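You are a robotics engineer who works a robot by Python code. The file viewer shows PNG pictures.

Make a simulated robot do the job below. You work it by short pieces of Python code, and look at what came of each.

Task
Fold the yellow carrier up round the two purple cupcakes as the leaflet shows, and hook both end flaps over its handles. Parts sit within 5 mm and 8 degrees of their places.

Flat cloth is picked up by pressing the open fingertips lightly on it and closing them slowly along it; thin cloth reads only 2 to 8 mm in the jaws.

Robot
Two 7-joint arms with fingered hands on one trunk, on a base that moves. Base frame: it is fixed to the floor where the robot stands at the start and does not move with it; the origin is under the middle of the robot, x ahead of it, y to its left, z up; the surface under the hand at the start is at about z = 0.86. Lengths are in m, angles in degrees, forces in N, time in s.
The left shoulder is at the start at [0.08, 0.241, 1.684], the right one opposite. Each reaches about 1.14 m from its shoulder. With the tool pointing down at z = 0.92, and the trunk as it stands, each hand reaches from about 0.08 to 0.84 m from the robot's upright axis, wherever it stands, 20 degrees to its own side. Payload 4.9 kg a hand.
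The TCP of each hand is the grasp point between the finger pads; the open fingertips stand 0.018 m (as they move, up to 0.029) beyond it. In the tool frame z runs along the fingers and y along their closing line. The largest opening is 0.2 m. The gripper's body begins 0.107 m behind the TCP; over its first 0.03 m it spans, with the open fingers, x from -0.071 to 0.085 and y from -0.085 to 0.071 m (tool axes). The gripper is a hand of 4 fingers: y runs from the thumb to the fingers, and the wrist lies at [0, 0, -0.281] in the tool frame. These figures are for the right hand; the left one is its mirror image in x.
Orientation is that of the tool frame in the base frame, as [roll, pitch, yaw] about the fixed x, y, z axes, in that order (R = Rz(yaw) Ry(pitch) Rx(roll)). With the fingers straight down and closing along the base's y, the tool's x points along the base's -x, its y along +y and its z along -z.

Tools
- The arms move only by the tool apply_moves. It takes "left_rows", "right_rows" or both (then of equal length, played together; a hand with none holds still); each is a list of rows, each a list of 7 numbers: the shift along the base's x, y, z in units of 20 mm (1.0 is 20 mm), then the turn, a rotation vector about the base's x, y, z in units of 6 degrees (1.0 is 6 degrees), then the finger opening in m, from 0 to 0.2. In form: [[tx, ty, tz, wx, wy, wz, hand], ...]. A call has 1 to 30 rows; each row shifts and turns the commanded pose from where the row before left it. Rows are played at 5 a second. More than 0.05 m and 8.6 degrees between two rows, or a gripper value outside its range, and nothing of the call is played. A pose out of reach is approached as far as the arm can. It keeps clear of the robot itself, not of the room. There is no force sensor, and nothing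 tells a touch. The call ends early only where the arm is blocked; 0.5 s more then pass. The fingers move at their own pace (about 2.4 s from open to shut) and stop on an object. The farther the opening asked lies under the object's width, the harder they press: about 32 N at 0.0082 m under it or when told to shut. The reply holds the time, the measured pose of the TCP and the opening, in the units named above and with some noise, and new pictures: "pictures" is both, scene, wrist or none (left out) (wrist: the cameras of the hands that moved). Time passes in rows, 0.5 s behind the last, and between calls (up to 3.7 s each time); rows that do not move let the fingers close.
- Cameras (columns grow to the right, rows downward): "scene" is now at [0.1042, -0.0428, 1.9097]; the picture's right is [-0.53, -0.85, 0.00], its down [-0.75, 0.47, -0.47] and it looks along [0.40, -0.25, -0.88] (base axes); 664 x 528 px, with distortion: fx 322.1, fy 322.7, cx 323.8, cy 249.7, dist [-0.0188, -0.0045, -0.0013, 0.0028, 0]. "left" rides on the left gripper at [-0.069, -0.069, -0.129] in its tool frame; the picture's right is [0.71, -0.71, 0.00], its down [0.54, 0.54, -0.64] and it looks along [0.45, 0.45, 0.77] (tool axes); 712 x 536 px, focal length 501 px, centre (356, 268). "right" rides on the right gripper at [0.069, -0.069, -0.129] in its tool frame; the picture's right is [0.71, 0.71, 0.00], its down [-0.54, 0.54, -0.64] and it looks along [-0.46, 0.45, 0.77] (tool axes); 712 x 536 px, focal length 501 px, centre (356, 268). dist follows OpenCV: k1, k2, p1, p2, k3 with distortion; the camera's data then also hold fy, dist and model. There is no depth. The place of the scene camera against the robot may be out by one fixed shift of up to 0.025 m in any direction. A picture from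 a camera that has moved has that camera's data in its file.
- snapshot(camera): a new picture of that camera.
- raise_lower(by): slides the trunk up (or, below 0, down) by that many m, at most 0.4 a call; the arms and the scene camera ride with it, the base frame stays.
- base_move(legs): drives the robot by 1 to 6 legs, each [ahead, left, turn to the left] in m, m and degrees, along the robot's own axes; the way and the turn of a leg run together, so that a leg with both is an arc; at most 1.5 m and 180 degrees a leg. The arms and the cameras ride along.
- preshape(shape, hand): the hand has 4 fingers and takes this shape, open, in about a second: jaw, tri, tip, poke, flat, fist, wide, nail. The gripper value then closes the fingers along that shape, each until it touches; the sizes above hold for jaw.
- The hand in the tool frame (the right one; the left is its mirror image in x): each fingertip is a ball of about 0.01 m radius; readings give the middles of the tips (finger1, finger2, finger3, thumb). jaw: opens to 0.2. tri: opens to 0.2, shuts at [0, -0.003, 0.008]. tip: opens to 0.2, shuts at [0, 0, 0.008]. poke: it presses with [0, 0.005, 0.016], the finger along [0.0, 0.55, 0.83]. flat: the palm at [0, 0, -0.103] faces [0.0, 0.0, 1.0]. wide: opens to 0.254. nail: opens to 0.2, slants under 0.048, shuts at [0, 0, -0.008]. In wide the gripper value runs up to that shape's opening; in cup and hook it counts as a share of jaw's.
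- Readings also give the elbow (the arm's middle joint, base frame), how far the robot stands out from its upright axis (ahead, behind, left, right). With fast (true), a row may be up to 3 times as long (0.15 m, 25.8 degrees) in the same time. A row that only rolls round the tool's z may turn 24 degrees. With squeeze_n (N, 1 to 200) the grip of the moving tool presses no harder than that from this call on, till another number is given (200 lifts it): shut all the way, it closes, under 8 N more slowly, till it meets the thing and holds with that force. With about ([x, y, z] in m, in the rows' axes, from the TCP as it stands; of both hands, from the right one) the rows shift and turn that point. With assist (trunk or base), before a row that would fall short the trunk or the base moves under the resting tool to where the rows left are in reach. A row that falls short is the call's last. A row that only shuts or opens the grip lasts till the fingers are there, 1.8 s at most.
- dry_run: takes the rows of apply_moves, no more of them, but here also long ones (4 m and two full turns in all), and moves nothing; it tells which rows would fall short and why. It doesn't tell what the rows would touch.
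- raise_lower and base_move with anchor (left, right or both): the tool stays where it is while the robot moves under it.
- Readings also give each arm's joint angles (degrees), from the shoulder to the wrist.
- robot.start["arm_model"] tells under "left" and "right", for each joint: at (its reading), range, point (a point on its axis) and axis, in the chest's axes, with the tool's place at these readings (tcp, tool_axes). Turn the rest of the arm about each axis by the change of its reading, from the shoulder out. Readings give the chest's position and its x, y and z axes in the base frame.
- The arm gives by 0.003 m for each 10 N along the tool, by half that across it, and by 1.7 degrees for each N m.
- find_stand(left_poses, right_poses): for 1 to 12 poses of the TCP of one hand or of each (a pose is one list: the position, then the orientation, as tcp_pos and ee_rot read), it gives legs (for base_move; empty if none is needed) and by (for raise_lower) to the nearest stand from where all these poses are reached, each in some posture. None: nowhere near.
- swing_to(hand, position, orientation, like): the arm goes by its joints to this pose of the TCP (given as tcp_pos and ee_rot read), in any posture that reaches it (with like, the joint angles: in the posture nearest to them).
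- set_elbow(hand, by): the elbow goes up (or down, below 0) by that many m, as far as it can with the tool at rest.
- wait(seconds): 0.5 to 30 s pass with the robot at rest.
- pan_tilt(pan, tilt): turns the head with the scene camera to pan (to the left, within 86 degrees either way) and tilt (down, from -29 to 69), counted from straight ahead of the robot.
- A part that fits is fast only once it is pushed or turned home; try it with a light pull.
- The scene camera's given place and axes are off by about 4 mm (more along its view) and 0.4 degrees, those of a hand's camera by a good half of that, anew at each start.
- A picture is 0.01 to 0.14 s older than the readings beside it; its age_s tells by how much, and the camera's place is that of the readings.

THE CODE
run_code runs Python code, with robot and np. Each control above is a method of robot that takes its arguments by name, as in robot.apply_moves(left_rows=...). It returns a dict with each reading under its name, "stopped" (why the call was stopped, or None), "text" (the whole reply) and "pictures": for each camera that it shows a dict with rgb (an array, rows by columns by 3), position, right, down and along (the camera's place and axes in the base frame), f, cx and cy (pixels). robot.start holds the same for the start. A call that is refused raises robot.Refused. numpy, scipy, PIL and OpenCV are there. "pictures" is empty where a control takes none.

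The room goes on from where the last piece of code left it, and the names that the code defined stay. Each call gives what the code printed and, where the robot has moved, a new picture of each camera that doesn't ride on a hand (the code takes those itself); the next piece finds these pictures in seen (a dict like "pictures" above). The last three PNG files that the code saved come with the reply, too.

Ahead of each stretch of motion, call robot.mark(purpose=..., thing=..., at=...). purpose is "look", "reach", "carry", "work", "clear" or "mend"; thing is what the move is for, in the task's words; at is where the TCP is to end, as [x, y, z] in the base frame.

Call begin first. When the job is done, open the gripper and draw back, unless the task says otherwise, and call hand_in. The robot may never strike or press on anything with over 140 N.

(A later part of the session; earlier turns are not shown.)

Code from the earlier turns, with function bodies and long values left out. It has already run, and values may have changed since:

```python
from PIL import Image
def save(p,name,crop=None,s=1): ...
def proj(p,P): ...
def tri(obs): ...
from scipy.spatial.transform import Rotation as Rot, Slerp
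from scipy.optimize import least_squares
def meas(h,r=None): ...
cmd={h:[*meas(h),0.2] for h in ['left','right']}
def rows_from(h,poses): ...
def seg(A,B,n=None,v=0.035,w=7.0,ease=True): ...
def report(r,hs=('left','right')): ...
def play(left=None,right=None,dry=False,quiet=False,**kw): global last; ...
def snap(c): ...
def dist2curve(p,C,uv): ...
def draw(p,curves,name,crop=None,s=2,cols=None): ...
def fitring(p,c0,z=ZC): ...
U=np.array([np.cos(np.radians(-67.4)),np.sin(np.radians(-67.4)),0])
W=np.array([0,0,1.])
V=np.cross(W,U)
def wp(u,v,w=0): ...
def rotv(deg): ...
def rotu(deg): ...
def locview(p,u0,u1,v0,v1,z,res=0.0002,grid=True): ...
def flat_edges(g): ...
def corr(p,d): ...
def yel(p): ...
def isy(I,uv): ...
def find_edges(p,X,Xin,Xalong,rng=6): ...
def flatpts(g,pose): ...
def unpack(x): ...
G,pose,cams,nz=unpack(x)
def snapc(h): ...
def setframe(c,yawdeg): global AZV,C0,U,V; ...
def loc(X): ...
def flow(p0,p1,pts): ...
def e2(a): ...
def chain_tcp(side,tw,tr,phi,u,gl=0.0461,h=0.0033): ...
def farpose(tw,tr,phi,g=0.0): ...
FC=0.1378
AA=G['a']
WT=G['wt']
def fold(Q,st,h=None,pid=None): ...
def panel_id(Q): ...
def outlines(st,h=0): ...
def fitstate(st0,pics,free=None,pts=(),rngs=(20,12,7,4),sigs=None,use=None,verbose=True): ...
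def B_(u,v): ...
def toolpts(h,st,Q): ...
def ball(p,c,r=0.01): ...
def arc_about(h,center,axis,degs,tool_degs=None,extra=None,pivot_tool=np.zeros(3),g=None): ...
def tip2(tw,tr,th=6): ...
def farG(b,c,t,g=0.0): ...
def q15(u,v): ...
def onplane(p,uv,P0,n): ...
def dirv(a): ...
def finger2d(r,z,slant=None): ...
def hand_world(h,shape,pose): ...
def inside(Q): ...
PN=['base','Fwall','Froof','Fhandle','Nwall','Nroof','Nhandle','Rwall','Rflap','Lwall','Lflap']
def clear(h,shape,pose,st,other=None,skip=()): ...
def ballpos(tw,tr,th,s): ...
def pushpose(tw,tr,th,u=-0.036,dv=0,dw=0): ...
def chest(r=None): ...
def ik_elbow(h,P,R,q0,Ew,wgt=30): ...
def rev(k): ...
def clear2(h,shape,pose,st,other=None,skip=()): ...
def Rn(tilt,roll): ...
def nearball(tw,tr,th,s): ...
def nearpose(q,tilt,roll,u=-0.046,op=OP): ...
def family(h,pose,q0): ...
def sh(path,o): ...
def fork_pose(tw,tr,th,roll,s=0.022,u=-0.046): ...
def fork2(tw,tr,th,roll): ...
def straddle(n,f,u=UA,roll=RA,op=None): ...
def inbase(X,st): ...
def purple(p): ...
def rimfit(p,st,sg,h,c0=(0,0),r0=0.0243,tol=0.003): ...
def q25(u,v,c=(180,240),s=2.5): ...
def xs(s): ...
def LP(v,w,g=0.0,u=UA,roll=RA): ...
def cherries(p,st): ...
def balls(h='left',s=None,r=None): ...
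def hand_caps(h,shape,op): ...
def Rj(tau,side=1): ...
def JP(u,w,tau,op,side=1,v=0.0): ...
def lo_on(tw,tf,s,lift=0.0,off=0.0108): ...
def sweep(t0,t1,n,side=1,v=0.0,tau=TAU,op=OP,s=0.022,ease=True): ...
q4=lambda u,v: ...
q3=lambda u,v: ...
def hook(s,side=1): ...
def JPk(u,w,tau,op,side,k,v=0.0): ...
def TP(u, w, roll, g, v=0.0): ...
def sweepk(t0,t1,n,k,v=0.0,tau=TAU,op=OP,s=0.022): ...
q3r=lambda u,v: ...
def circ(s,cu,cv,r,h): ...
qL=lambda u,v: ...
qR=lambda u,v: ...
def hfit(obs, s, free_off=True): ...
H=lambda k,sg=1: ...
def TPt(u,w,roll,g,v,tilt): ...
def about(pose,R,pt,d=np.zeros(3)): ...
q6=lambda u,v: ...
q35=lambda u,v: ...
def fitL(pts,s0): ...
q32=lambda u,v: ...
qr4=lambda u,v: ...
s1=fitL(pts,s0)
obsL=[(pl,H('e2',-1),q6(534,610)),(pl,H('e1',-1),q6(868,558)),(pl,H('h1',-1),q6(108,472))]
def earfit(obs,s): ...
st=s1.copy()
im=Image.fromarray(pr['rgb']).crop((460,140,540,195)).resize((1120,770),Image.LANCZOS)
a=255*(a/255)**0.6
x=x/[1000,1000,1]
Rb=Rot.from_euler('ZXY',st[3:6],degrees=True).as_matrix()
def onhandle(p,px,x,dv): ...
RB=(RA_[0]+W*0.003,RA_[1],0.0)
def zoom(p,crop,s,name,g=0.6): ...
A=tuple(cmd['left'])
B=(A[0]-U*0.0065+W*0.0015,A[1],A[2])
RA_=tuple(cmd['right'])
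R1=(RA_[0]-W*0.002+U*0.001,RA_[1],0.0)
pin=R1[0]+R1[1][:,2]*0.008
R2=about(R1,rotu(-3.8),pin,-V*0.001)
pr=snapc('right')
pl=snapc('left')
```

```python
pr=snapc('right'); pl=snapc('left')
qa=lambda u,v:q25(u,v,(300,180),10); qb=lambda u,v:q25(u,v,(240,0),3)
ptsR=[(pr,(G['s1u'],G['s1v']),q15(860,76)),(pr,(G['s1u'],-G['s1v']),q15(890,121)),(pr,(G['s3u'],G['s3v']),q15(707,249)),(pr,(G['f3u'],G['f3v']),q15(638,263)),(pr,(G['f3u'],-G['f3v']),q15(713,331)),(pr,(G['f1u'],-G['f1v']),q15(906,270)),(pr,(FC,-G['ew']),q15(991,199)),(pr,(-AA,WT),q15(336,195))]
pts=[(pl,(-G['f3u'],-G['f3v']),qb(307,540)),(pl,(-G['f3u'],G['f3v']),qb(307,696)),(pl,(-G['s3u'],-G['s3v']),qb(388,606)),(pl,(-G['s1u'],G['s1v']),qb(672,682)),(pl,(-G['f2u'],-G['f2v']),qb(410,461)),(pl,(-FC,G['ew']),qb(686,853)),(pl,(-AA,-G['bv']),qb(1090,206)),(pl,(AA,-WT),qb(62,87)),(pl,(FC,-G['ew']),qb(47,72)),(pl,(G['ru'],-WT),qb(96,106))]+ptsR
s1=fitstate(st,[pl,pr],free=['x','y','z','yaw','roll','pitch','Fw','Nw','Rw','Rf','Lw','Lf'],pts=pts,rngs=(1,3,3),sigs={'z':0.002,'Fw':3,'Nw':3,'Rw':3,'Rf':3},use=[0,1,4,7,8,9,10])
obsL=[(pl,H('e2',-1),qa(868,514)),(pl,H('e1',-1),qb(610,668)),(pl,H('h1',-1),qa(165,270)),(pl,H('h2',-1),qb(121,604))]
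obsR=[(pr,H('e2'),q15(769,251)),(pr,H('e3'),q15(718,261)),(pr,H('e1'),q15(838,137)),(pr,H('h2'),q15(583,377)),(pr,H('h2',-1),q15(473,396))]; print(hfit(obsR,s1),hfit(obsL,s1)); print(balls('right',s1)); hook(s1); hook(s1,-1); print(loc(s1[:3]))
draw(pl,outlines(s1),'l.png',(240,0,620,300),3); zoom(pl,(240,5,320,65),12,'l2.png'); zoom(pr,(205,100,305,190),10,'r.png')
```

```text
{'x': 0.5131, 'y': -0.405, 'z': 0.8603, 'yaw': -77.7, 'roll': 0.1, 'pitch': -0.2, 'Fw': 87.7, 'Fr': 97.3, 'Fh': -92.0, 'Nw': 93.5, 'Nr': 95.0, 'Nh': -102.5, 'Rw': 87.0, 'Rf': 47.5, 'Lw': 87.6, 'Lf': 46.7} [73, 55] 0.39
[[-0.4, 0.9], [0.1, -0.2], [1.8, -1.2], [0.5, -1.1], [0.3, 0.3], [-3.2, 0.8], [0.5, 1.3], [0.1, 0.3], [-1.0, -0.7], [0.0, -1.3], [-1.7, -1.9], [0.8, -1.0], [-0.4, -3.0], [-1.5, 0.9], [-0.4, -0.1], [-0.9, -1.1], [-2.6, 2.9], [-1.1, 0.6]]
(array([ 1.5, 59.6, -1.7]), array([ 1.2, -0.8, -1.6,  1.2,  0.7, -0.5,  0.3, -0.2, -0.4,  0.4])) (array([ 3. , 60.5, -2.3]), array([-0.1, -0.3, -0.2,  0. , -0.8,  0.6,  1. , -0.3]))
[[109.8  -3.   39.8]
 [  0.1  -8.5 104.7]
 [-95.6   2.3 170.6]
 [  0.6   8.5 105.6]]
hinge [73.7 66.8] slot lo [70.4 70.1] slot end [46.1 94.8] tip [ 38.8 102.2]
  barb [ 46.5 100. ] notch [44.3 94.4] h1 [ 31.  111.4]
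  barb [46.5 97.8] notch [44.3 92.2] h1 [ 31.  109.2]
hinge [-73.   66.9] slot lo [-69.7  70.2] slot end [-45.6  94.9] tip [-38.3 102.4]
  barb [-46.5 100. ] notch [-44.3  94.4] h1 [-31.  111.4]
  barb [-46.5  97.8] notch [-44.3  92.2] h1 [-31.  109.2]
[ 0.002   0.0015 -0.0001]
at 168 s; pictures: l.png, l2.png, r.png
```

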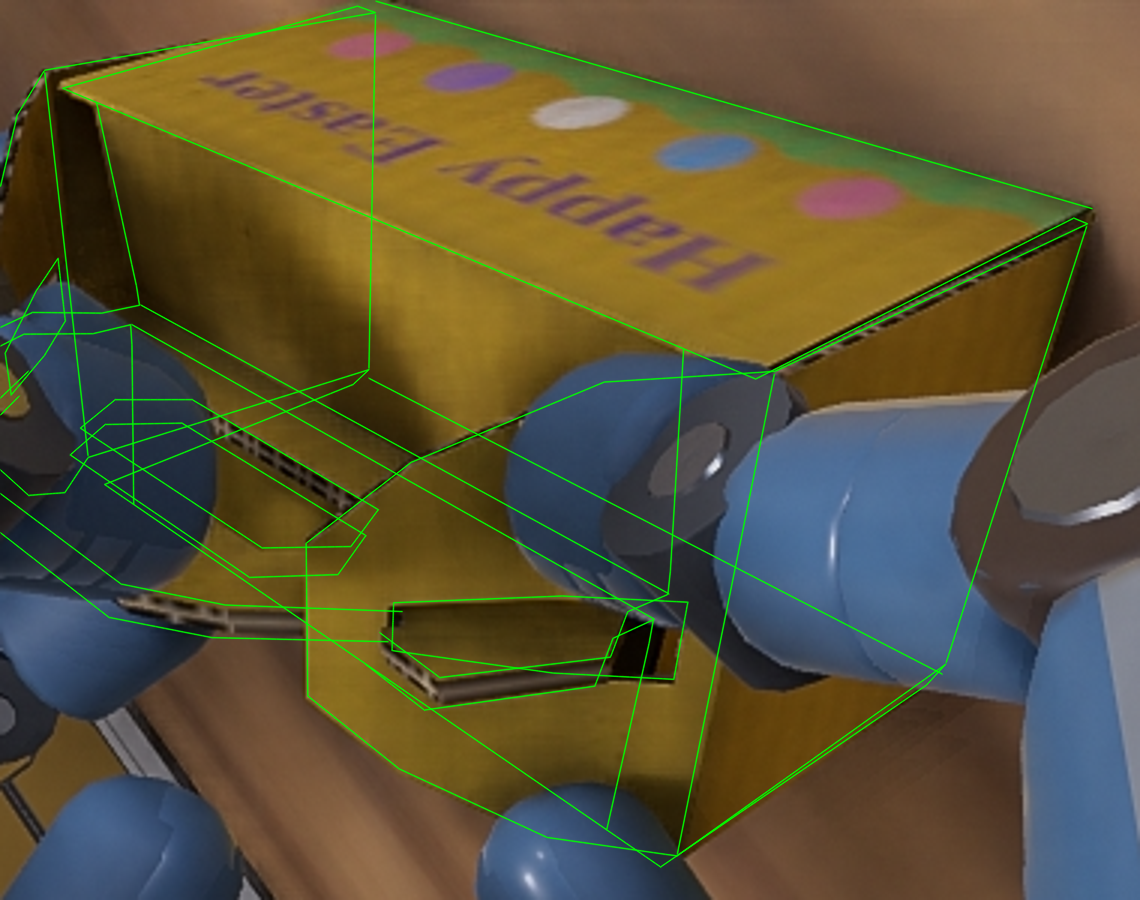

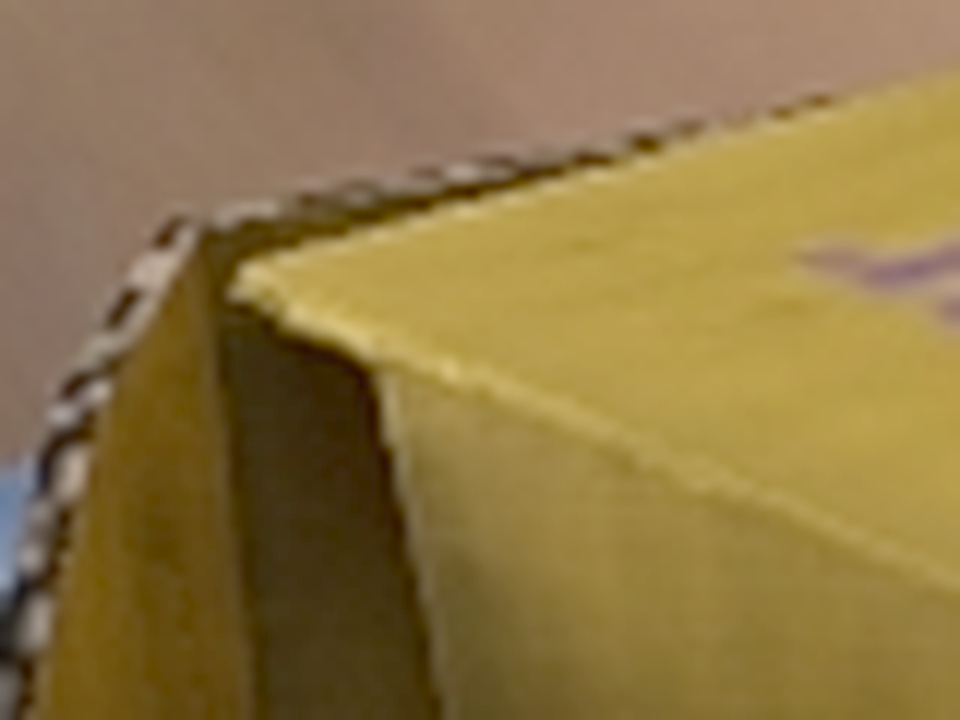

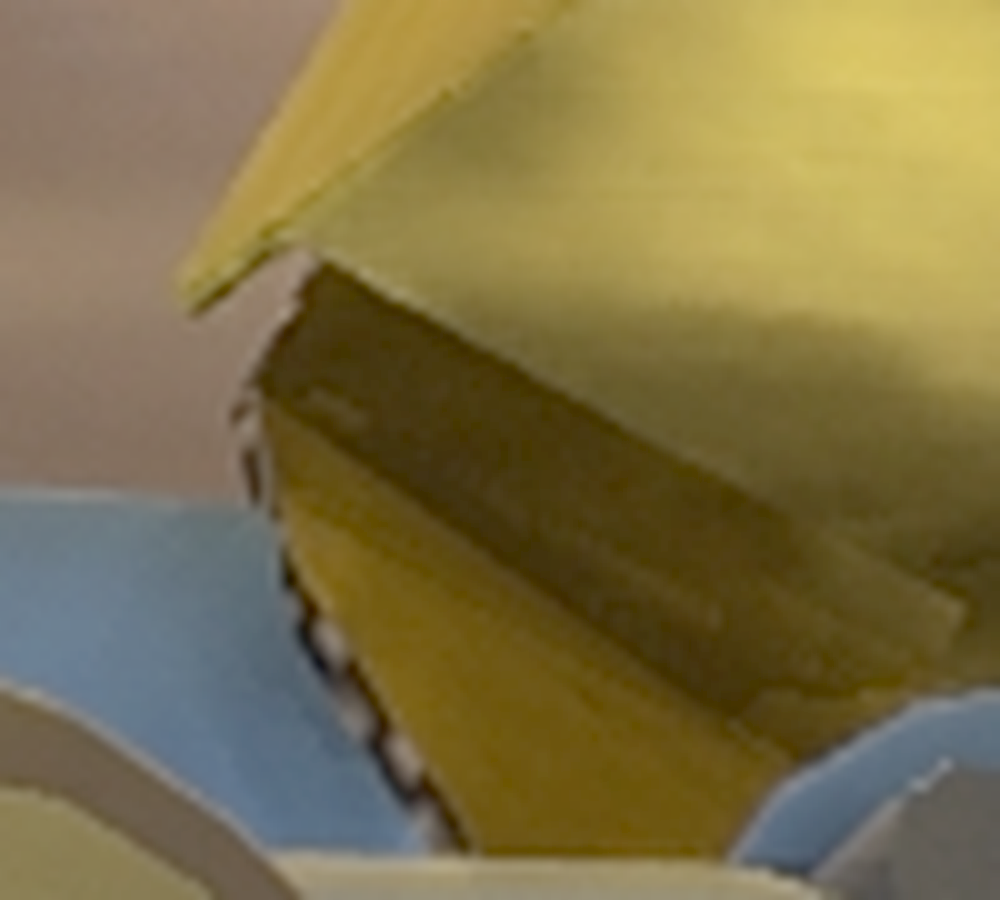

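```python
st=s1.copy()
RA_=tuple(cmd['right']); pin=RA_[0]+RA_[1][:,2]*0.008
R2=about(RA_,rotu(7.0),pin,-V*0.0005)
robot.mark(purpose='work',thing='handles of the yellow carrier',at=R2[0].tolist())
r=play(right=seg(RA_,R2,5),squeeze_n=6)
print(r['right_fingertips'],balls('right'))
pr=snapc('right'); pl=snapc('left')
zoom(pl,(300,180,420,250),10,'l.png',0.55); zoom(pr,(440,130,620,210),6,'r.png'); save(pr,'r2.png',None,1.5)
```

```text
right tcp [ 0.512  -0.408   0.9719] err mm [-1.2 -0.2  1.2] rot err [-0.2  0.  -0.1] grip 0.0001 q [64.4, 22.6, -92.2, 98.0, 53.2, -84.6, -163.2]
[[0.1285, -0.0002, 0.0005], [0.0001, 0.0071, 0.0089], [-0.1156, -0.0001, 0.0071], [-0.0007, -0.0112, 0.0082]] [[110.6   3.6  41.4]
 [ -1.5  -8.5 103.9]
 [-97.7  -5.9 168.5]
 [ -2.2   9.7 105.5]]
at 170 s; pictures: scene, l.png, r.png, r2.png
```

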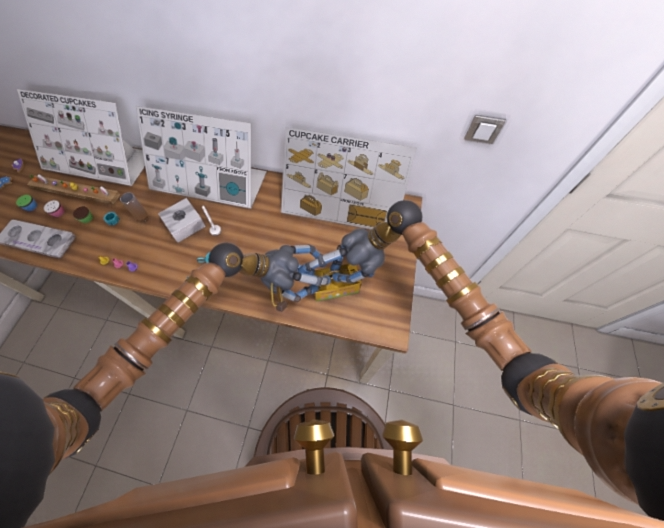

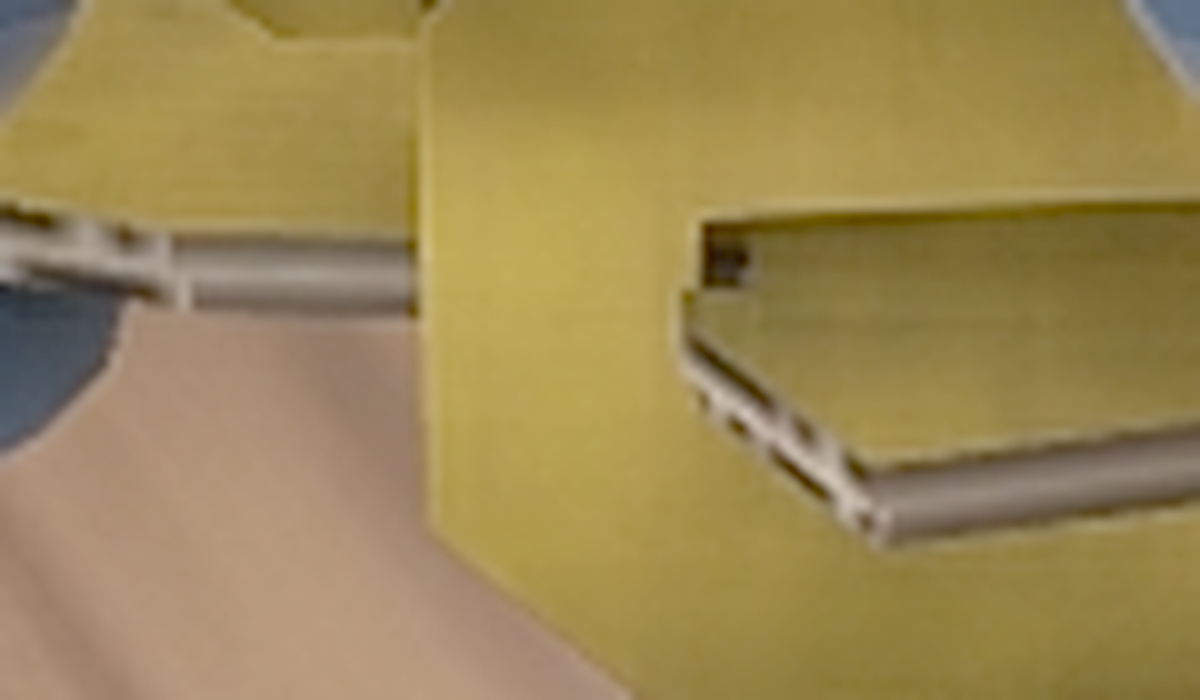

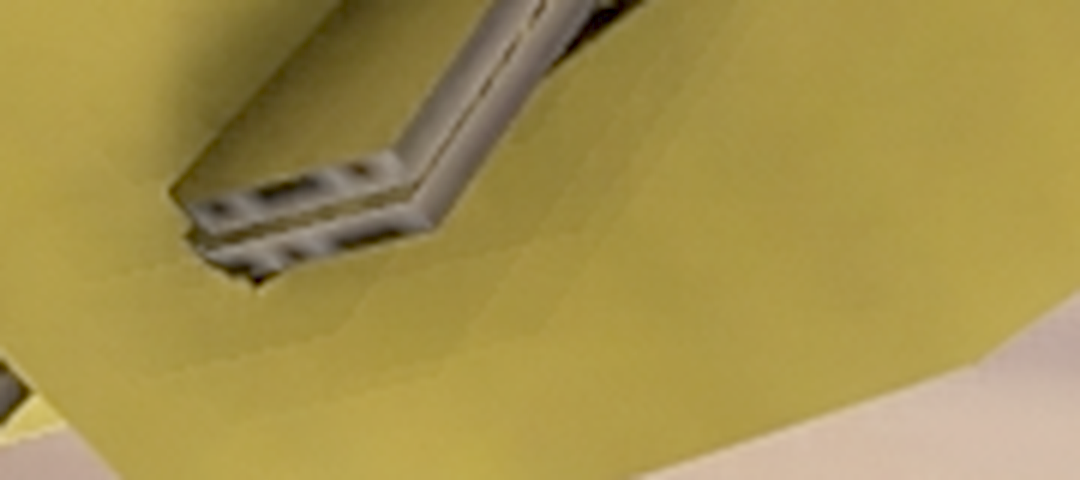

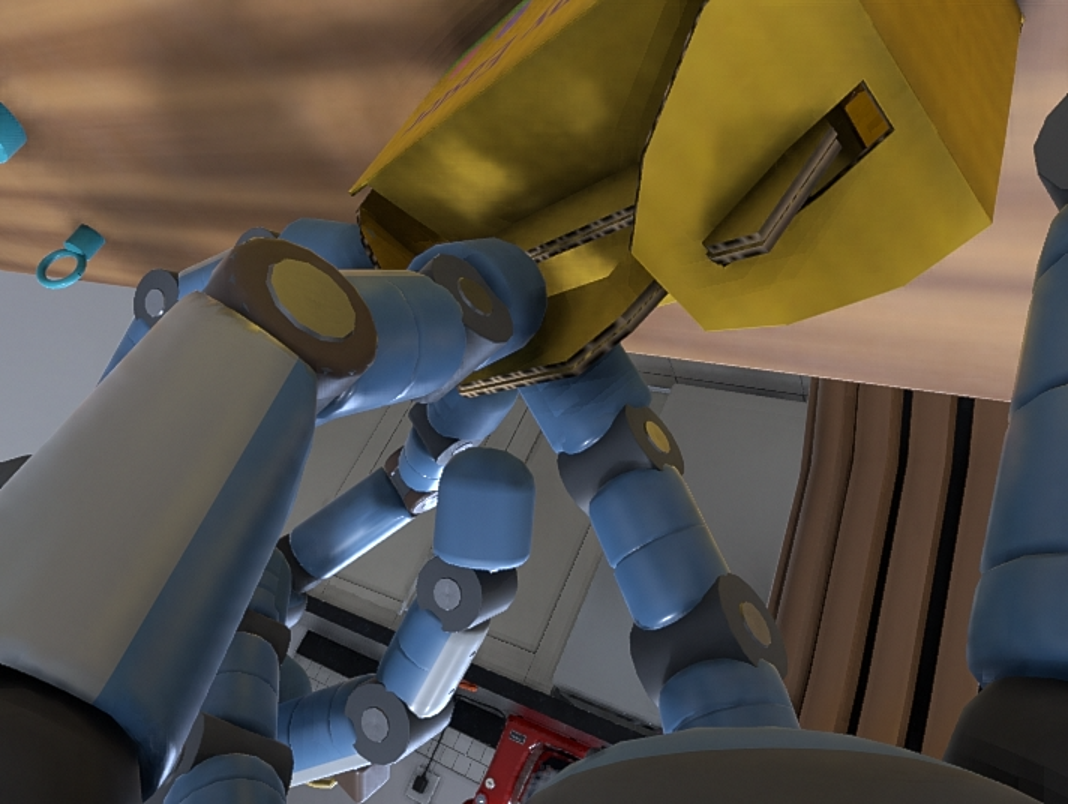

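```python
RA_=tuple(cmd['right']); R1=(RA_[0]-W*0.0022,RA_[1],0.0); pin=R1[0]+R1[1][:,2]*0.008
R2=about(R1,rotu(-5.0),pin,-V*0.0025)
robot.mark(purpose='work',thing='handles of the yellow carrier',at=R2[0].tolist())
r=play(right=seg(RA_,R1,2)+seg(R1,R2,4),squeeze_n=200)
print(r['right_fingertips'],balls('right'))
pr=snapc('right'); pl=snapc('left')
save(pl,'l.png',(240,0,620,300),3); zoom(pl,(240,5,320,65),12,'l2.png'); save(pr,'r2.png',None,1.5)
```

```text
right tcp [ 0.5106 -0.4083  0.9713] err mm [-0.7 -0.1  2.8] rot err [ 0.2 -0.3 -0.2] grip 0.0001 q [58.9, 24.2, -88.0, 94.9, 56.4, -86.7, -160.8]
[[0.1162, -0.0005, 0.0061], [0.0001, 0.0071, 0.0089], [-0.1163, -0.0004, 0.0062], [-0.0003, -0.0106, 0.0078]] [[ 96.9  -3.6  42.1]
 [ -1.5 -10.6 103.9]
 [-97.5  -2.2 169.7]
 [ -1.6   7.2 104.2]]
at 172 s; pictures: scene, l.png, l2.png, r2.png
```

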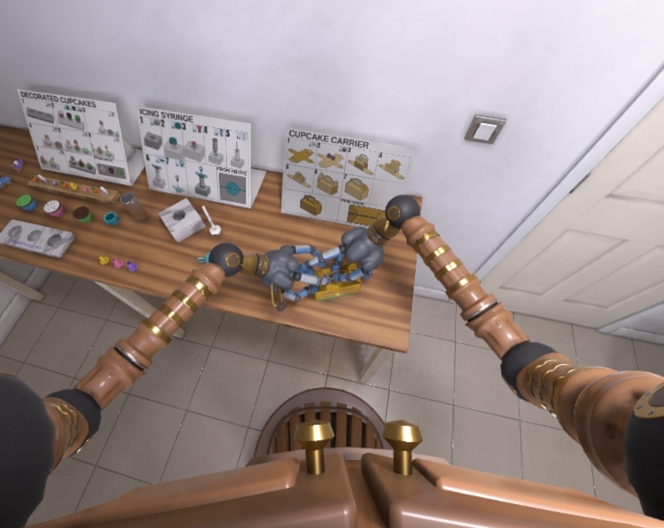

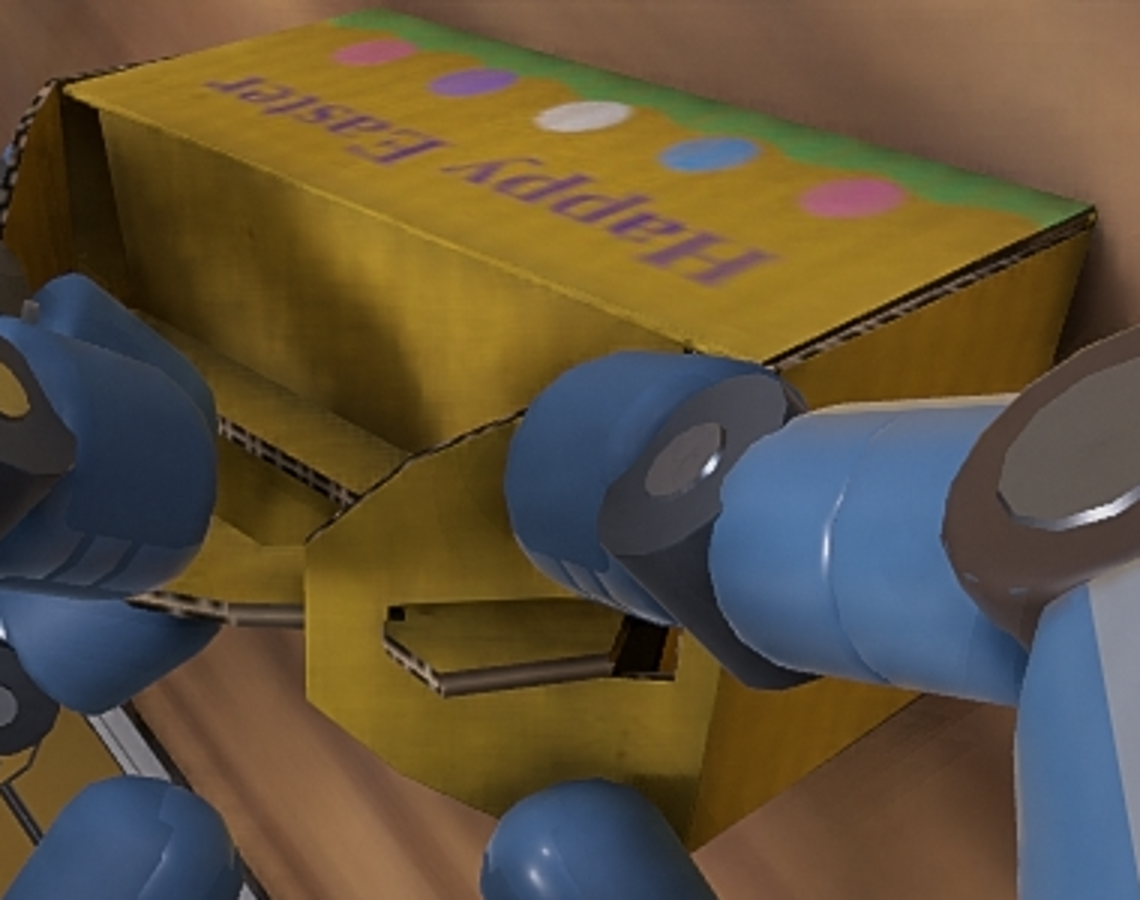

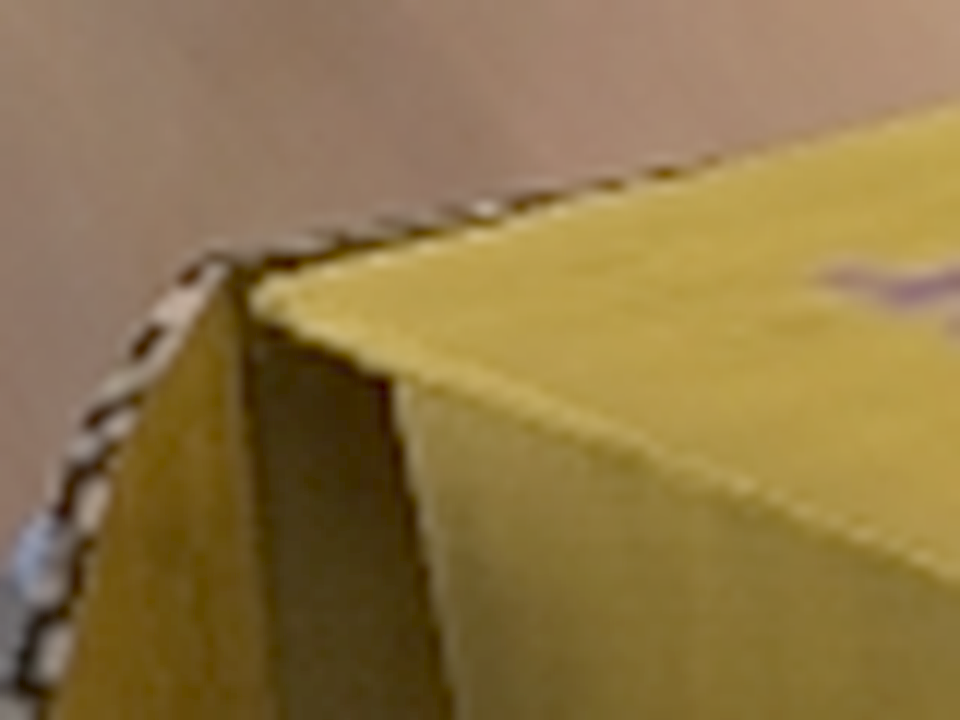

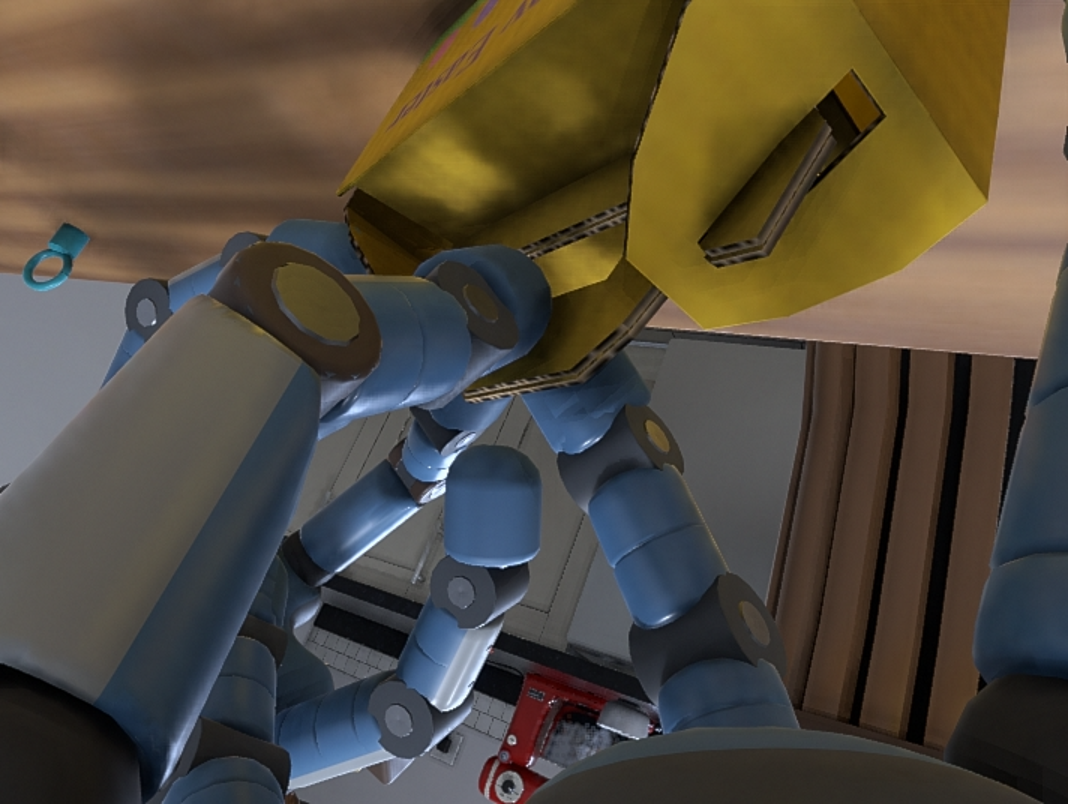

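```python
pr=snapc('right'); pl=snapc('left')
qc=lambda u,v:q25(u,v,(240,5),12)
ptsR=[(pr,(G['s1u'],G['s1v']),q15(853,70)),(pr,(G['s1u'],-G['s1v']),q15(885,116)),(pr,(G['s3u'],G['s3v']),q15(698,241)),(pr,(G['f3u'],G['f3v']),q15(626,257)),(pr,(G['f3u'],-G['f3v']),q15(701,328)),(pr,(G['f1u'],-G['f1v']),q15(899,270)),(pr,(FC,-G['ew']),q15(987,199)),(pr,(-AA,WT),q15(339,195))]
pts=[(pl,(-G['f3u'],-G['f3v']),qb(306,540)),(pl,(-G['f3u'],G['f3v']),qb(307,697)),(pl,(-G['s3u'],-G['s3v']),qb(388,606)),(pl,(-G['s1u'],G['s1v']),qb(672,679)),(pl,(-G['f2u'],-G['f2v']),qb(408,458)),(pl,(-FC,G['ew']),qb(692,850)),(pl,(-AA,-G['bv']),qb(1095,207)),(pl,(AA,-WT),qc(258,298)),(pl,(FC,-G['ew']),qc(220,262)),(pl,(G['ru'],-WT),qc(392,380)),(pl,(AA,-G['bv']),qb(382,10))]+ptsR
s1=fitstate(st,[pl,pr],free=['x','y','z','yaw','roll','pitch','Fw','Nw','Rw','Rf','Lw','Lf'],pts=pts,rngs=(1,3,3),sigs={'z':0.002,'Fw':3,'Nw':3,'Rw':3,'Rf':3},use=[0,1,4,7,8,9,10])
obsL=[(pl,H('e2',-1),qb(441,686)),(pl,H('e1',-1),qb(611,665)),(pl,H('h1',-1),qb(227,613)),(pl,H('h2',-1),qb(130,598))]
obsR=[(pr,H('e2'),q15(765,248)),(pr,H('e3'),q15(712,258)),(pr,H('e1'),q15(833,134)),(pr,H('h2'),q15(577,376)),(pr,H('h2',-1),q15(467,396))]; print(hfit(obsR,s1),hfit(obsL,s1)); print(balls('right',s1),balls('left',s1)); hook(s1); hook(s1,-1); print(loc(s1[:3]))
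draw(pl,outlines(s1),'l.png',(240,5,320,65),12); zoom(pl,(300,180,420,250),10,'l2.png',0.55); zoom(pr,(440,130,620,210),6,'r.png')
```

```text
{'x': 0.5139, 'y': -0.4047, 'z': 0.86, 'yaw': -77.4, 'roll': 0.8, 'pitch': 0.0, 'Fw': 89.9, 'Fr': 97.3, 'Fh': -92.0, 'Nw': 94.1, 'Nr': 95.0, 'Nh': -102.5, 'Rw': 87.0, 'Rf': 47.4, 'Lw': 87.2, 'Lf': 44.7} [63, 63] 0.41
[[0.1, 0.7], [-0.1, 0.2], [2.1, -1.6], [1.1, -1.6], [1.7, 0.1], [-5.0, 0.9], [-1.5, 0.7], [1.0, 0.7], [-2.1, -3.8], [1.0, -1.5], [-1.1, -1.1], [-1.4, -3.3], [0.4, -1.6], [-1.0, -1.4], [-1.3, 0.8], [1.3, 0.4], [0.7, -1.4], [-1.6, 2.2], [-1.8, 2.8]]
(array([ 0.7, 59.3, -2.4]), array([ 0.4, -0.8, -1.1,  1.6,  1.6, -1.3, -0. ,  0.1, -0.4,  0.7])) (array([ 4. , 59.9, -2.6]), array([ 0.1,  0.1, -0.1, -0.2,  0.9,  0.9, -0.9, -0.7]))
[[ 96.8  -4.4  42.8]
 [ -1.9 -10.1 104.2]
 [-98.1  -0.4 169.5]
 [ -1.9   7.6 104.4]] [[-38.9 -24.  127.2]
 [-38.8  24.9 126.3]
 [-71.7  24.   88.2]
 [-70.7 -25.9  89.2]]
hinge [73.7 66.8] slot lo [70.4 70.1] slot end [46.2 94.8] tip [ 38.9 102.3]
  barb [46.5 98.6] notch [44.3 93. ] h1 [ 31. 110.]
  barb [46.5 97.4] notch [44.3 91.8] h1 [ 31.  108.8]
hinge [-73.4  66.8] slot lo [-70.3  70.3] slot end [-47.2  96. ] tip [-40.3 103.8]
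  barb [-46.5  98.6] notch [-44.3  93. ] h1 [-31. 110.]
  barb [-46.5  97.4] notch [-44.3  91.8] h1 [-31.  108.8]
[ 0.0018  0.0024 -0.0004]
at 172 s; pictures: l.png, l2.png, r.png
```

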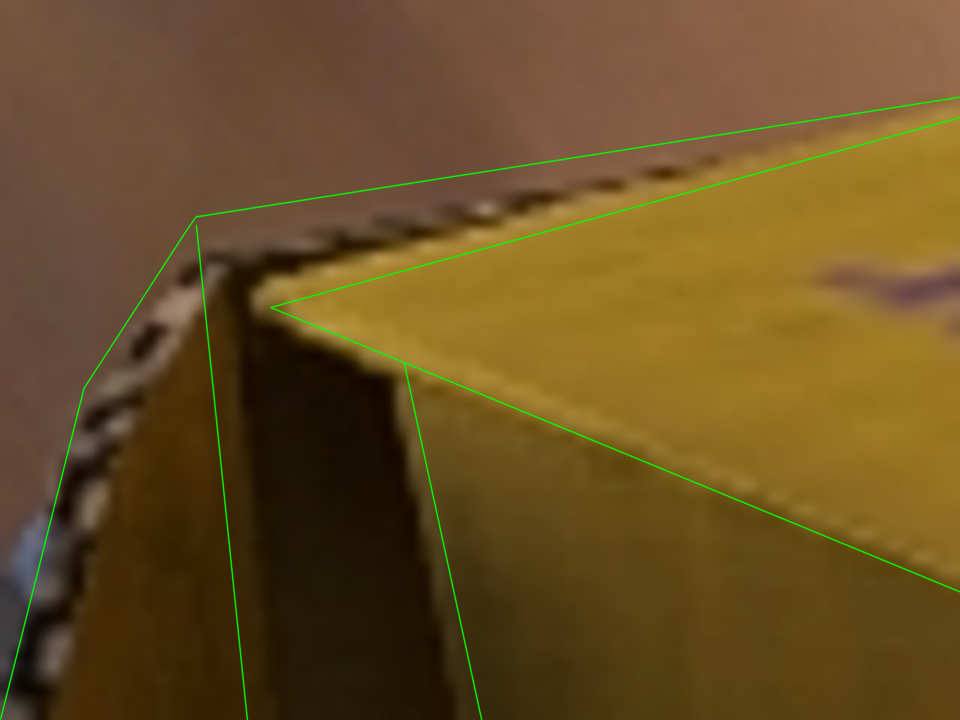

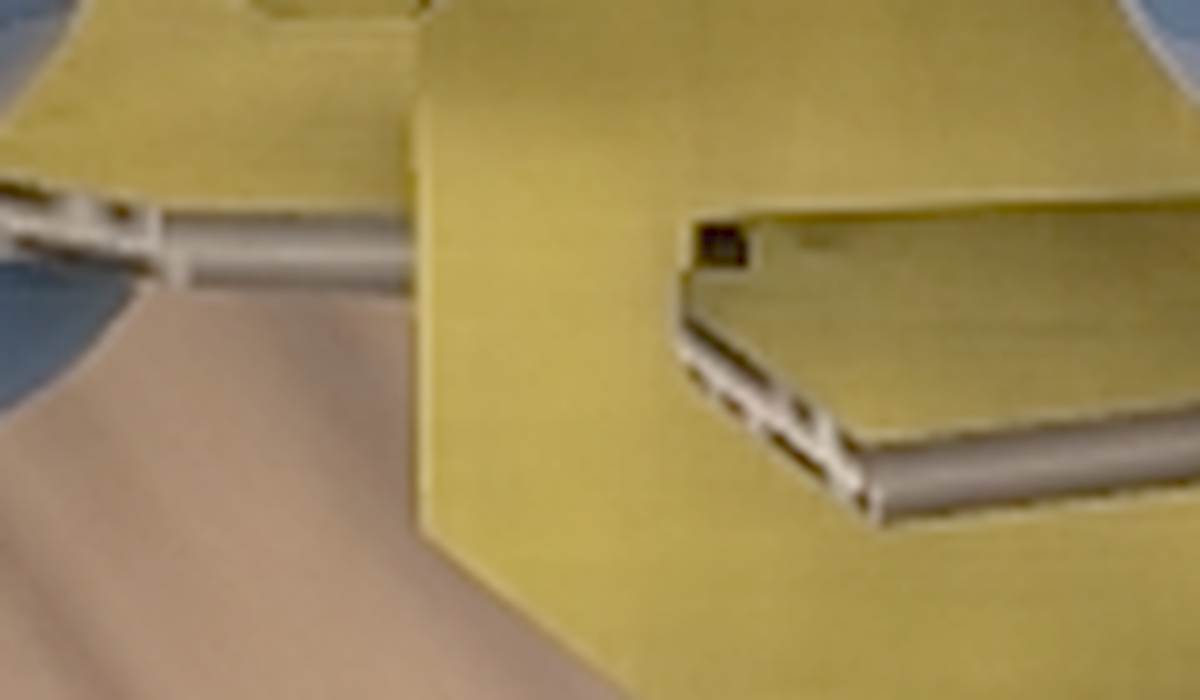

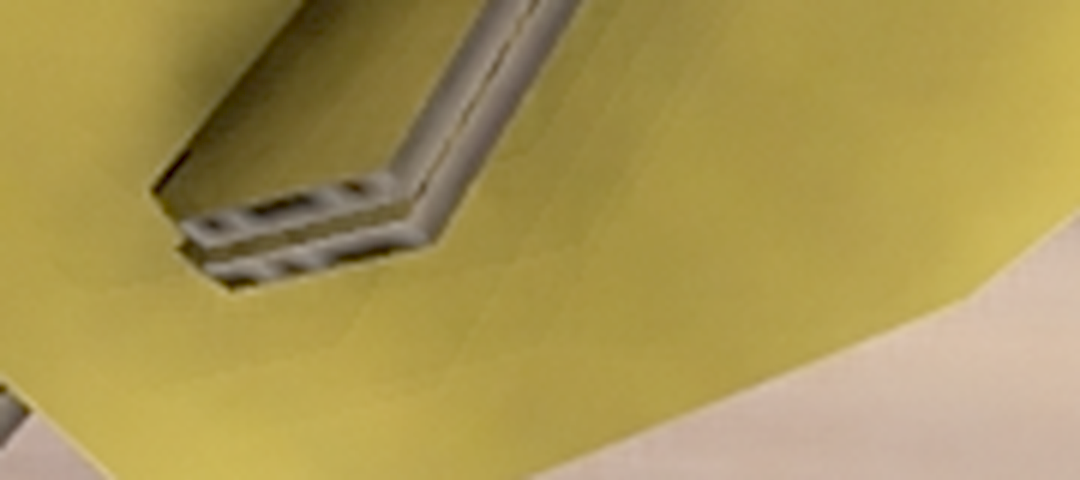

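```python
print(PN)
sa=fitstate(s1,[pl],free=['x','y','z','yaw','roll','pitch','Nw','Rw','Rf','Lw','Lf'],rngs=(4,3,2),sigs={'z':0.002,'Nw':3,'Rw':2,'Rf':3},use=[0,4,7,8,9,10])
sb=fitstate(s1,[pr],free=['x','y','z','yaw','roll','pitch','Fw','Rw','Rf','Lw','Lf'],rngs=(4,3,2),sigs={'z':0.002,'Fw':3,'Rw':2,'Rf':3,'Lw':1,'Lf':1},use=[0,1,7,8,9,10])
print(hfit(obsL,sa),hfit(obsR,sb))
draw(pl,outlines(sa),'l.png',(480,55,620,135),8); zoom(pl,(480,55,620,135),8,'l2.png'); zoom(pr,(205,100,305,190),10,'r.png')
```

```text
['base', 'Fwall', 'Froof', 'Fhandle', 'Nwall', 'Nroof', 'Nhandle', 'Rwall', 'Rflap', 'Lwall', 'Lflap']
{'x': 0.5156, 'y': -0.4057, 'z': 0.8613, 'yaw': -77.4, 'roll': 1.1, 'pitch': -1.0, 'Fw': 89.9, 'Fr': 97.3, 'Fh': -92.0, 'Nw': 93.1, 'Nr': 95.0, 'Nh': -102.5, 'Rw': 87.3, 'Rf': 47.8, 'Lw': 87.4, 'Lf': 47.5} [64] 0.18
{'x': 0.5129, 'y': -0.4052, 'z': 0.8603, 'yaw': -77.1, 'roll': 0.6, 'pitch': 0.8, 'Fw': 88.4, 'Fr': 97.3, 'Fh': -92.0, 'Nw': 94.1, 'Nr': 95.0, 'Nh': -102.5, 'Rw': 88.5, 'Rf': 46.8, 'Lw': 87.2, 'Lf': 44.7} [58] 0.26
(array([ 3.3, 59.8, -3.3]), array([ 0.9,  0. ,  0.1, -0.1,  0.7,  1. , -1.5, -0.7])) (array([ 2. , 60.8, -1.6]), array([ 1.9, -2.2, -0.4,  1.2,  3.7, -3.2, -1.1,  1.5, -2.4,  3.7]))
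at 172 s; pictures: l.png, l2.png, r.png
```

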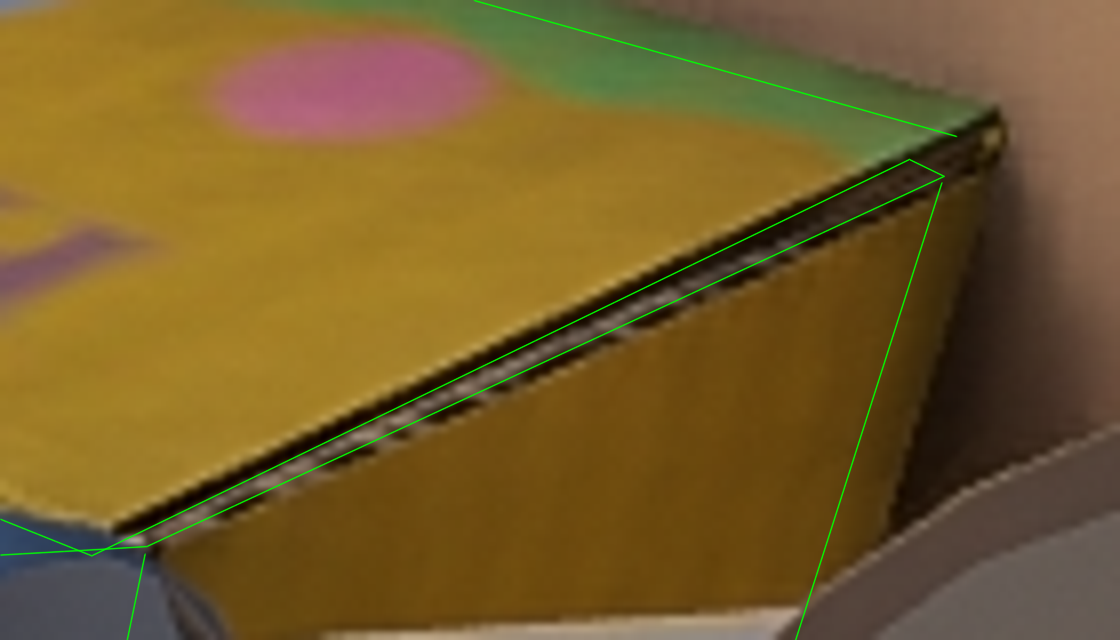

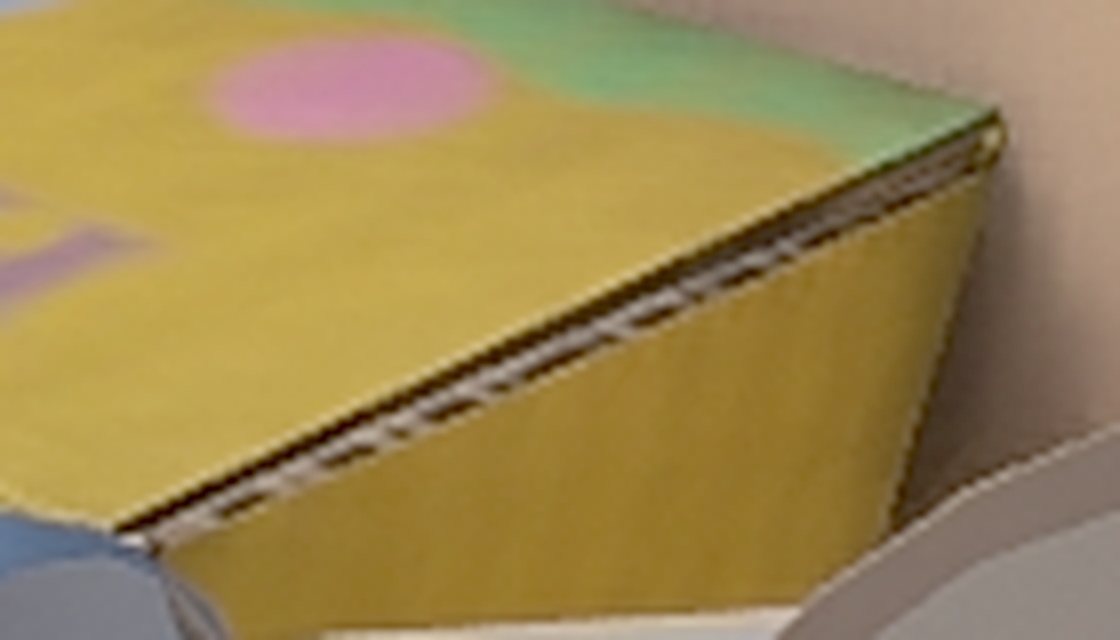

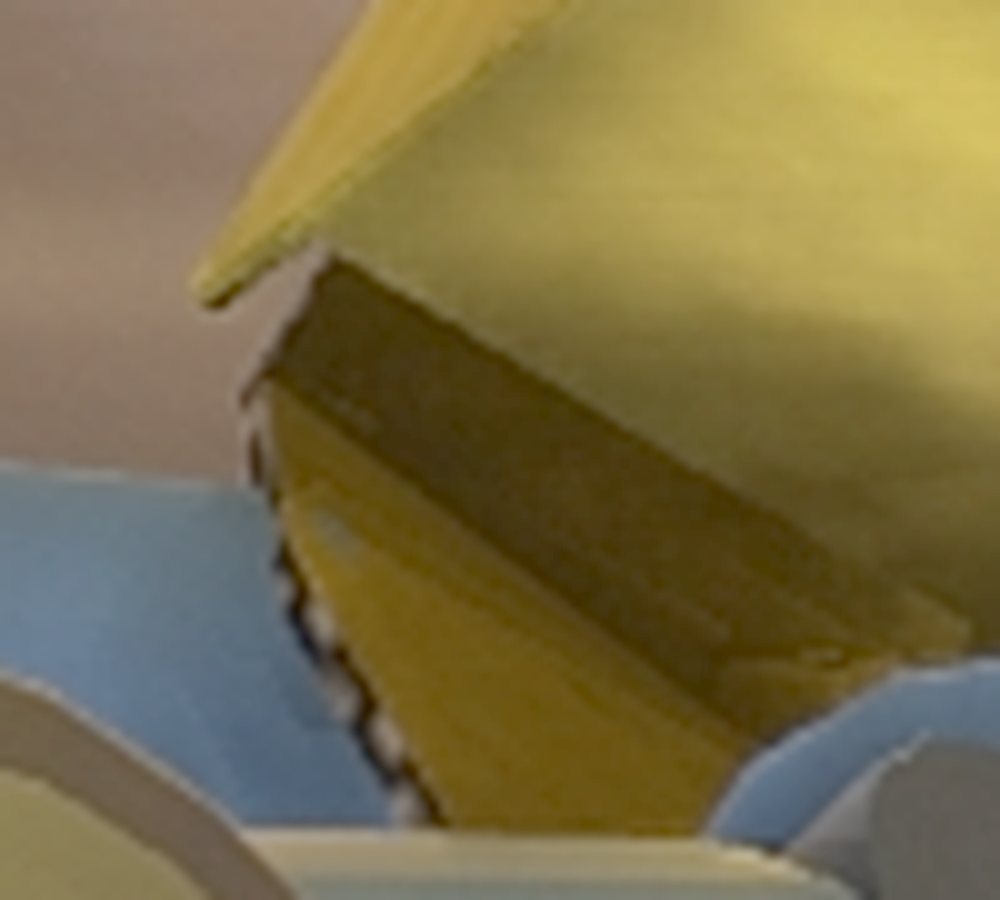

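```python
pl=snapc('left'); pr=snapc('right'); ps=snap('scene')
save(pl,'a.png'); save(pr,'b.png'); save(ps,'c.png')
print(meas('left')); print(meas('right'))
print(cmd)
import inspect
print(st)
```

```text
(array([ 0.4991, -0.3456,  0.9733]), array([[ 0.5851,  0.7931,  0.1692],
       [ 0.5995, -0.2825, -0.7488],
       [-0.5461,  0.5396, -0.6408]]))
(array([ 0.5106, -0.4083,  0.9713]), array([[ 0.1727, -0.9713, -0.1637],
       [-0.8197, -0.2339,  0.5228],
       [-0.5461,  0.0438, -0.8366]]))
{'left': [array([ 0.5006, -0.3479,  0.9726]), array([[ 0.5888,  0.7902,  0.1697],
       [ 0.5999, -0.2866, -0.747 ],
       [-0.5417,  0.5417, -0.6428]]), 0.052], 'right': [array([ 0.5113, -0.4082,  0.9685]), array([[ 0.1734, -0.9702, -0.1693],
       [-0.8207, -0.2374,  0.5197],
       [-0.5444,  0.0488, -0.8374]]), 0.0]}
[   0.5131   -0.405     0.8603  -77.7087    0.0771   -0.2256   87.6923   97.3     -92.       93.4816   95.     -102.5      87.0151   47.5403   87.5839
   46.7253]
at 172 s; pictures: a.png, b.png, c.png
```

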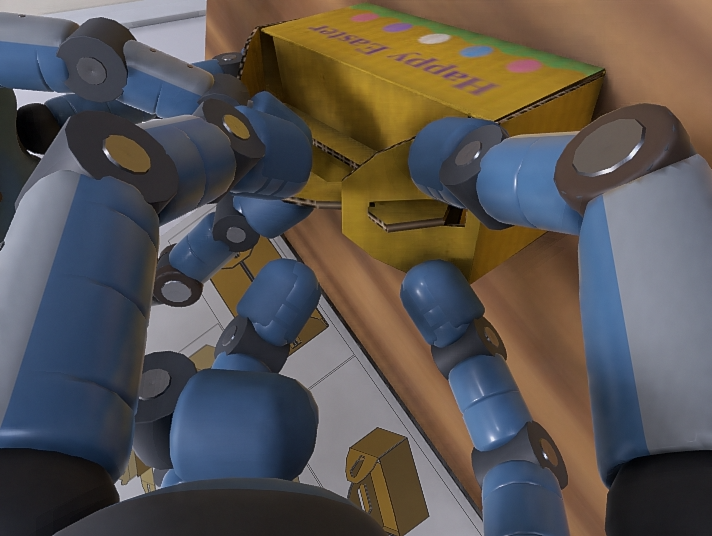

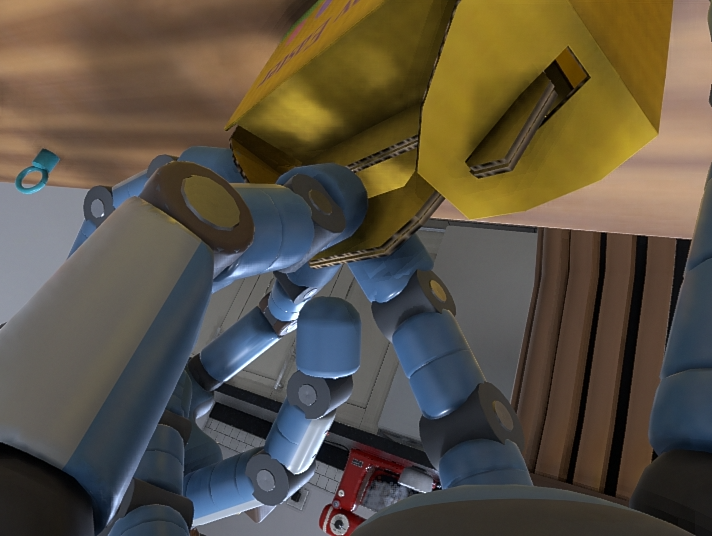

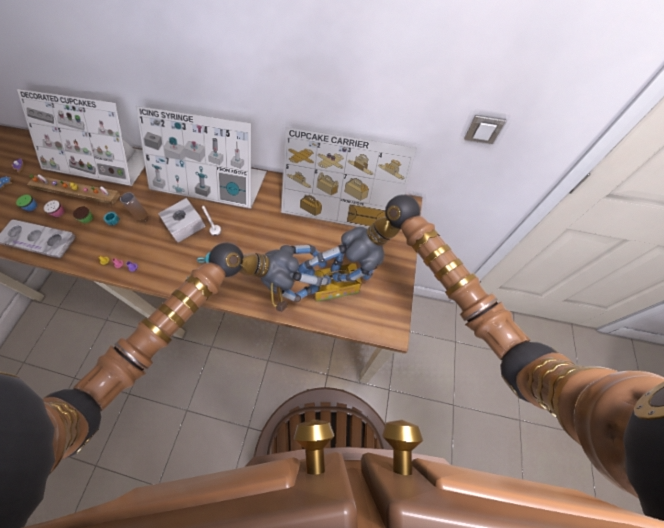

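```python
zoom(pl,(330,170,490,260),8,'a.png'); zoom(pr,(440,30,620,210),6,'b.png')
print(G); print(FC)
hook(st,1); hook(st,-1)
```

```text
{'a': np.float64(0.0701383741320031), 'bv': np.float64(0.036), 'ew': np.float64(0.0342984232349041), 'wt': np.float64(0.10289886567253097), 'ru': np.float64(0.06010321436947912), 'hc': np.float64(0.1368), 'e0v': np.float64(0.1451074748169352), 'e1u': np.float64(0.0661714796616828), 'e1v': np.float64(0.15503500974796727), 'e2u': np.float64(0.057862426502565005), 'e2v': np.float64(0.17502738473643623), 'e3u': np.float64(0.04646359039299712), 'e3v': np.float64(0.17429794941022098), 'nu': np.float64(0.044267808079357325), 'nv': np.float64(0.168709297272101), 'h1u': np.float64(0.030973515903416918), 'h1v': np.float64(0.1857695352135563), 'h2u': np.float64(0.019794350647916698), 'h2v': np.float64(0.19338087170926152), 'o1u': np.float64(0.021894986135650243), 'o1v': np.float64(0.1532787277438716), 'o2u': np.float64(0.027957066886097084), 'o2v': np.float64(0.16327128778999972), 'o3v': np.float64(0.17320771543158542), 'fc': np.float64(0.13776908961007997), 'f1u': np.float64(0.15537198833227675), 'f1v': np.float64(0.03233075029081894), 'f2u': np.float64(0.17557574906873438), 'f2v': np.float64(0.021954915353913366), 'f3u': np.float64(0.18745785369751608), 'f3v': np.float64(0.010996879045653026), 's1u': np.float64(0.14245364613045713), 's1v': np.float64(0.005542502389501776), 's2u': np.float64(0.15714703888106582), 's3u': np.float64(0.17701796028900316), 's3v': np.float64(0.003445051431823545)}
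0.1378
hinge [73.7 66.8] slot lo [70.4 70.1] slot end [46.1 94.8] tip [ 38.8 102.2]
  barb [ 46.5 100. ] notch [44.3 94.4] h1 [ 31.  111.4]
  barb [46.5 97.8] notch [44.3 92.2] h1 [ 31.  109.2]
hinge [-73.   66.9] slot lo [-69.7  70.2] slot end [-45.6  94.9] tip [-38.3 102.4]
  barb [-46.5 100. ] notch [-44.3  94.4] h1 [-31.  111.4]
  barb [-46.5  97.8] notch [-44.3  92.2] h1 [-31.  109.2]
at 172 s; pictures: a.png, b.png
```

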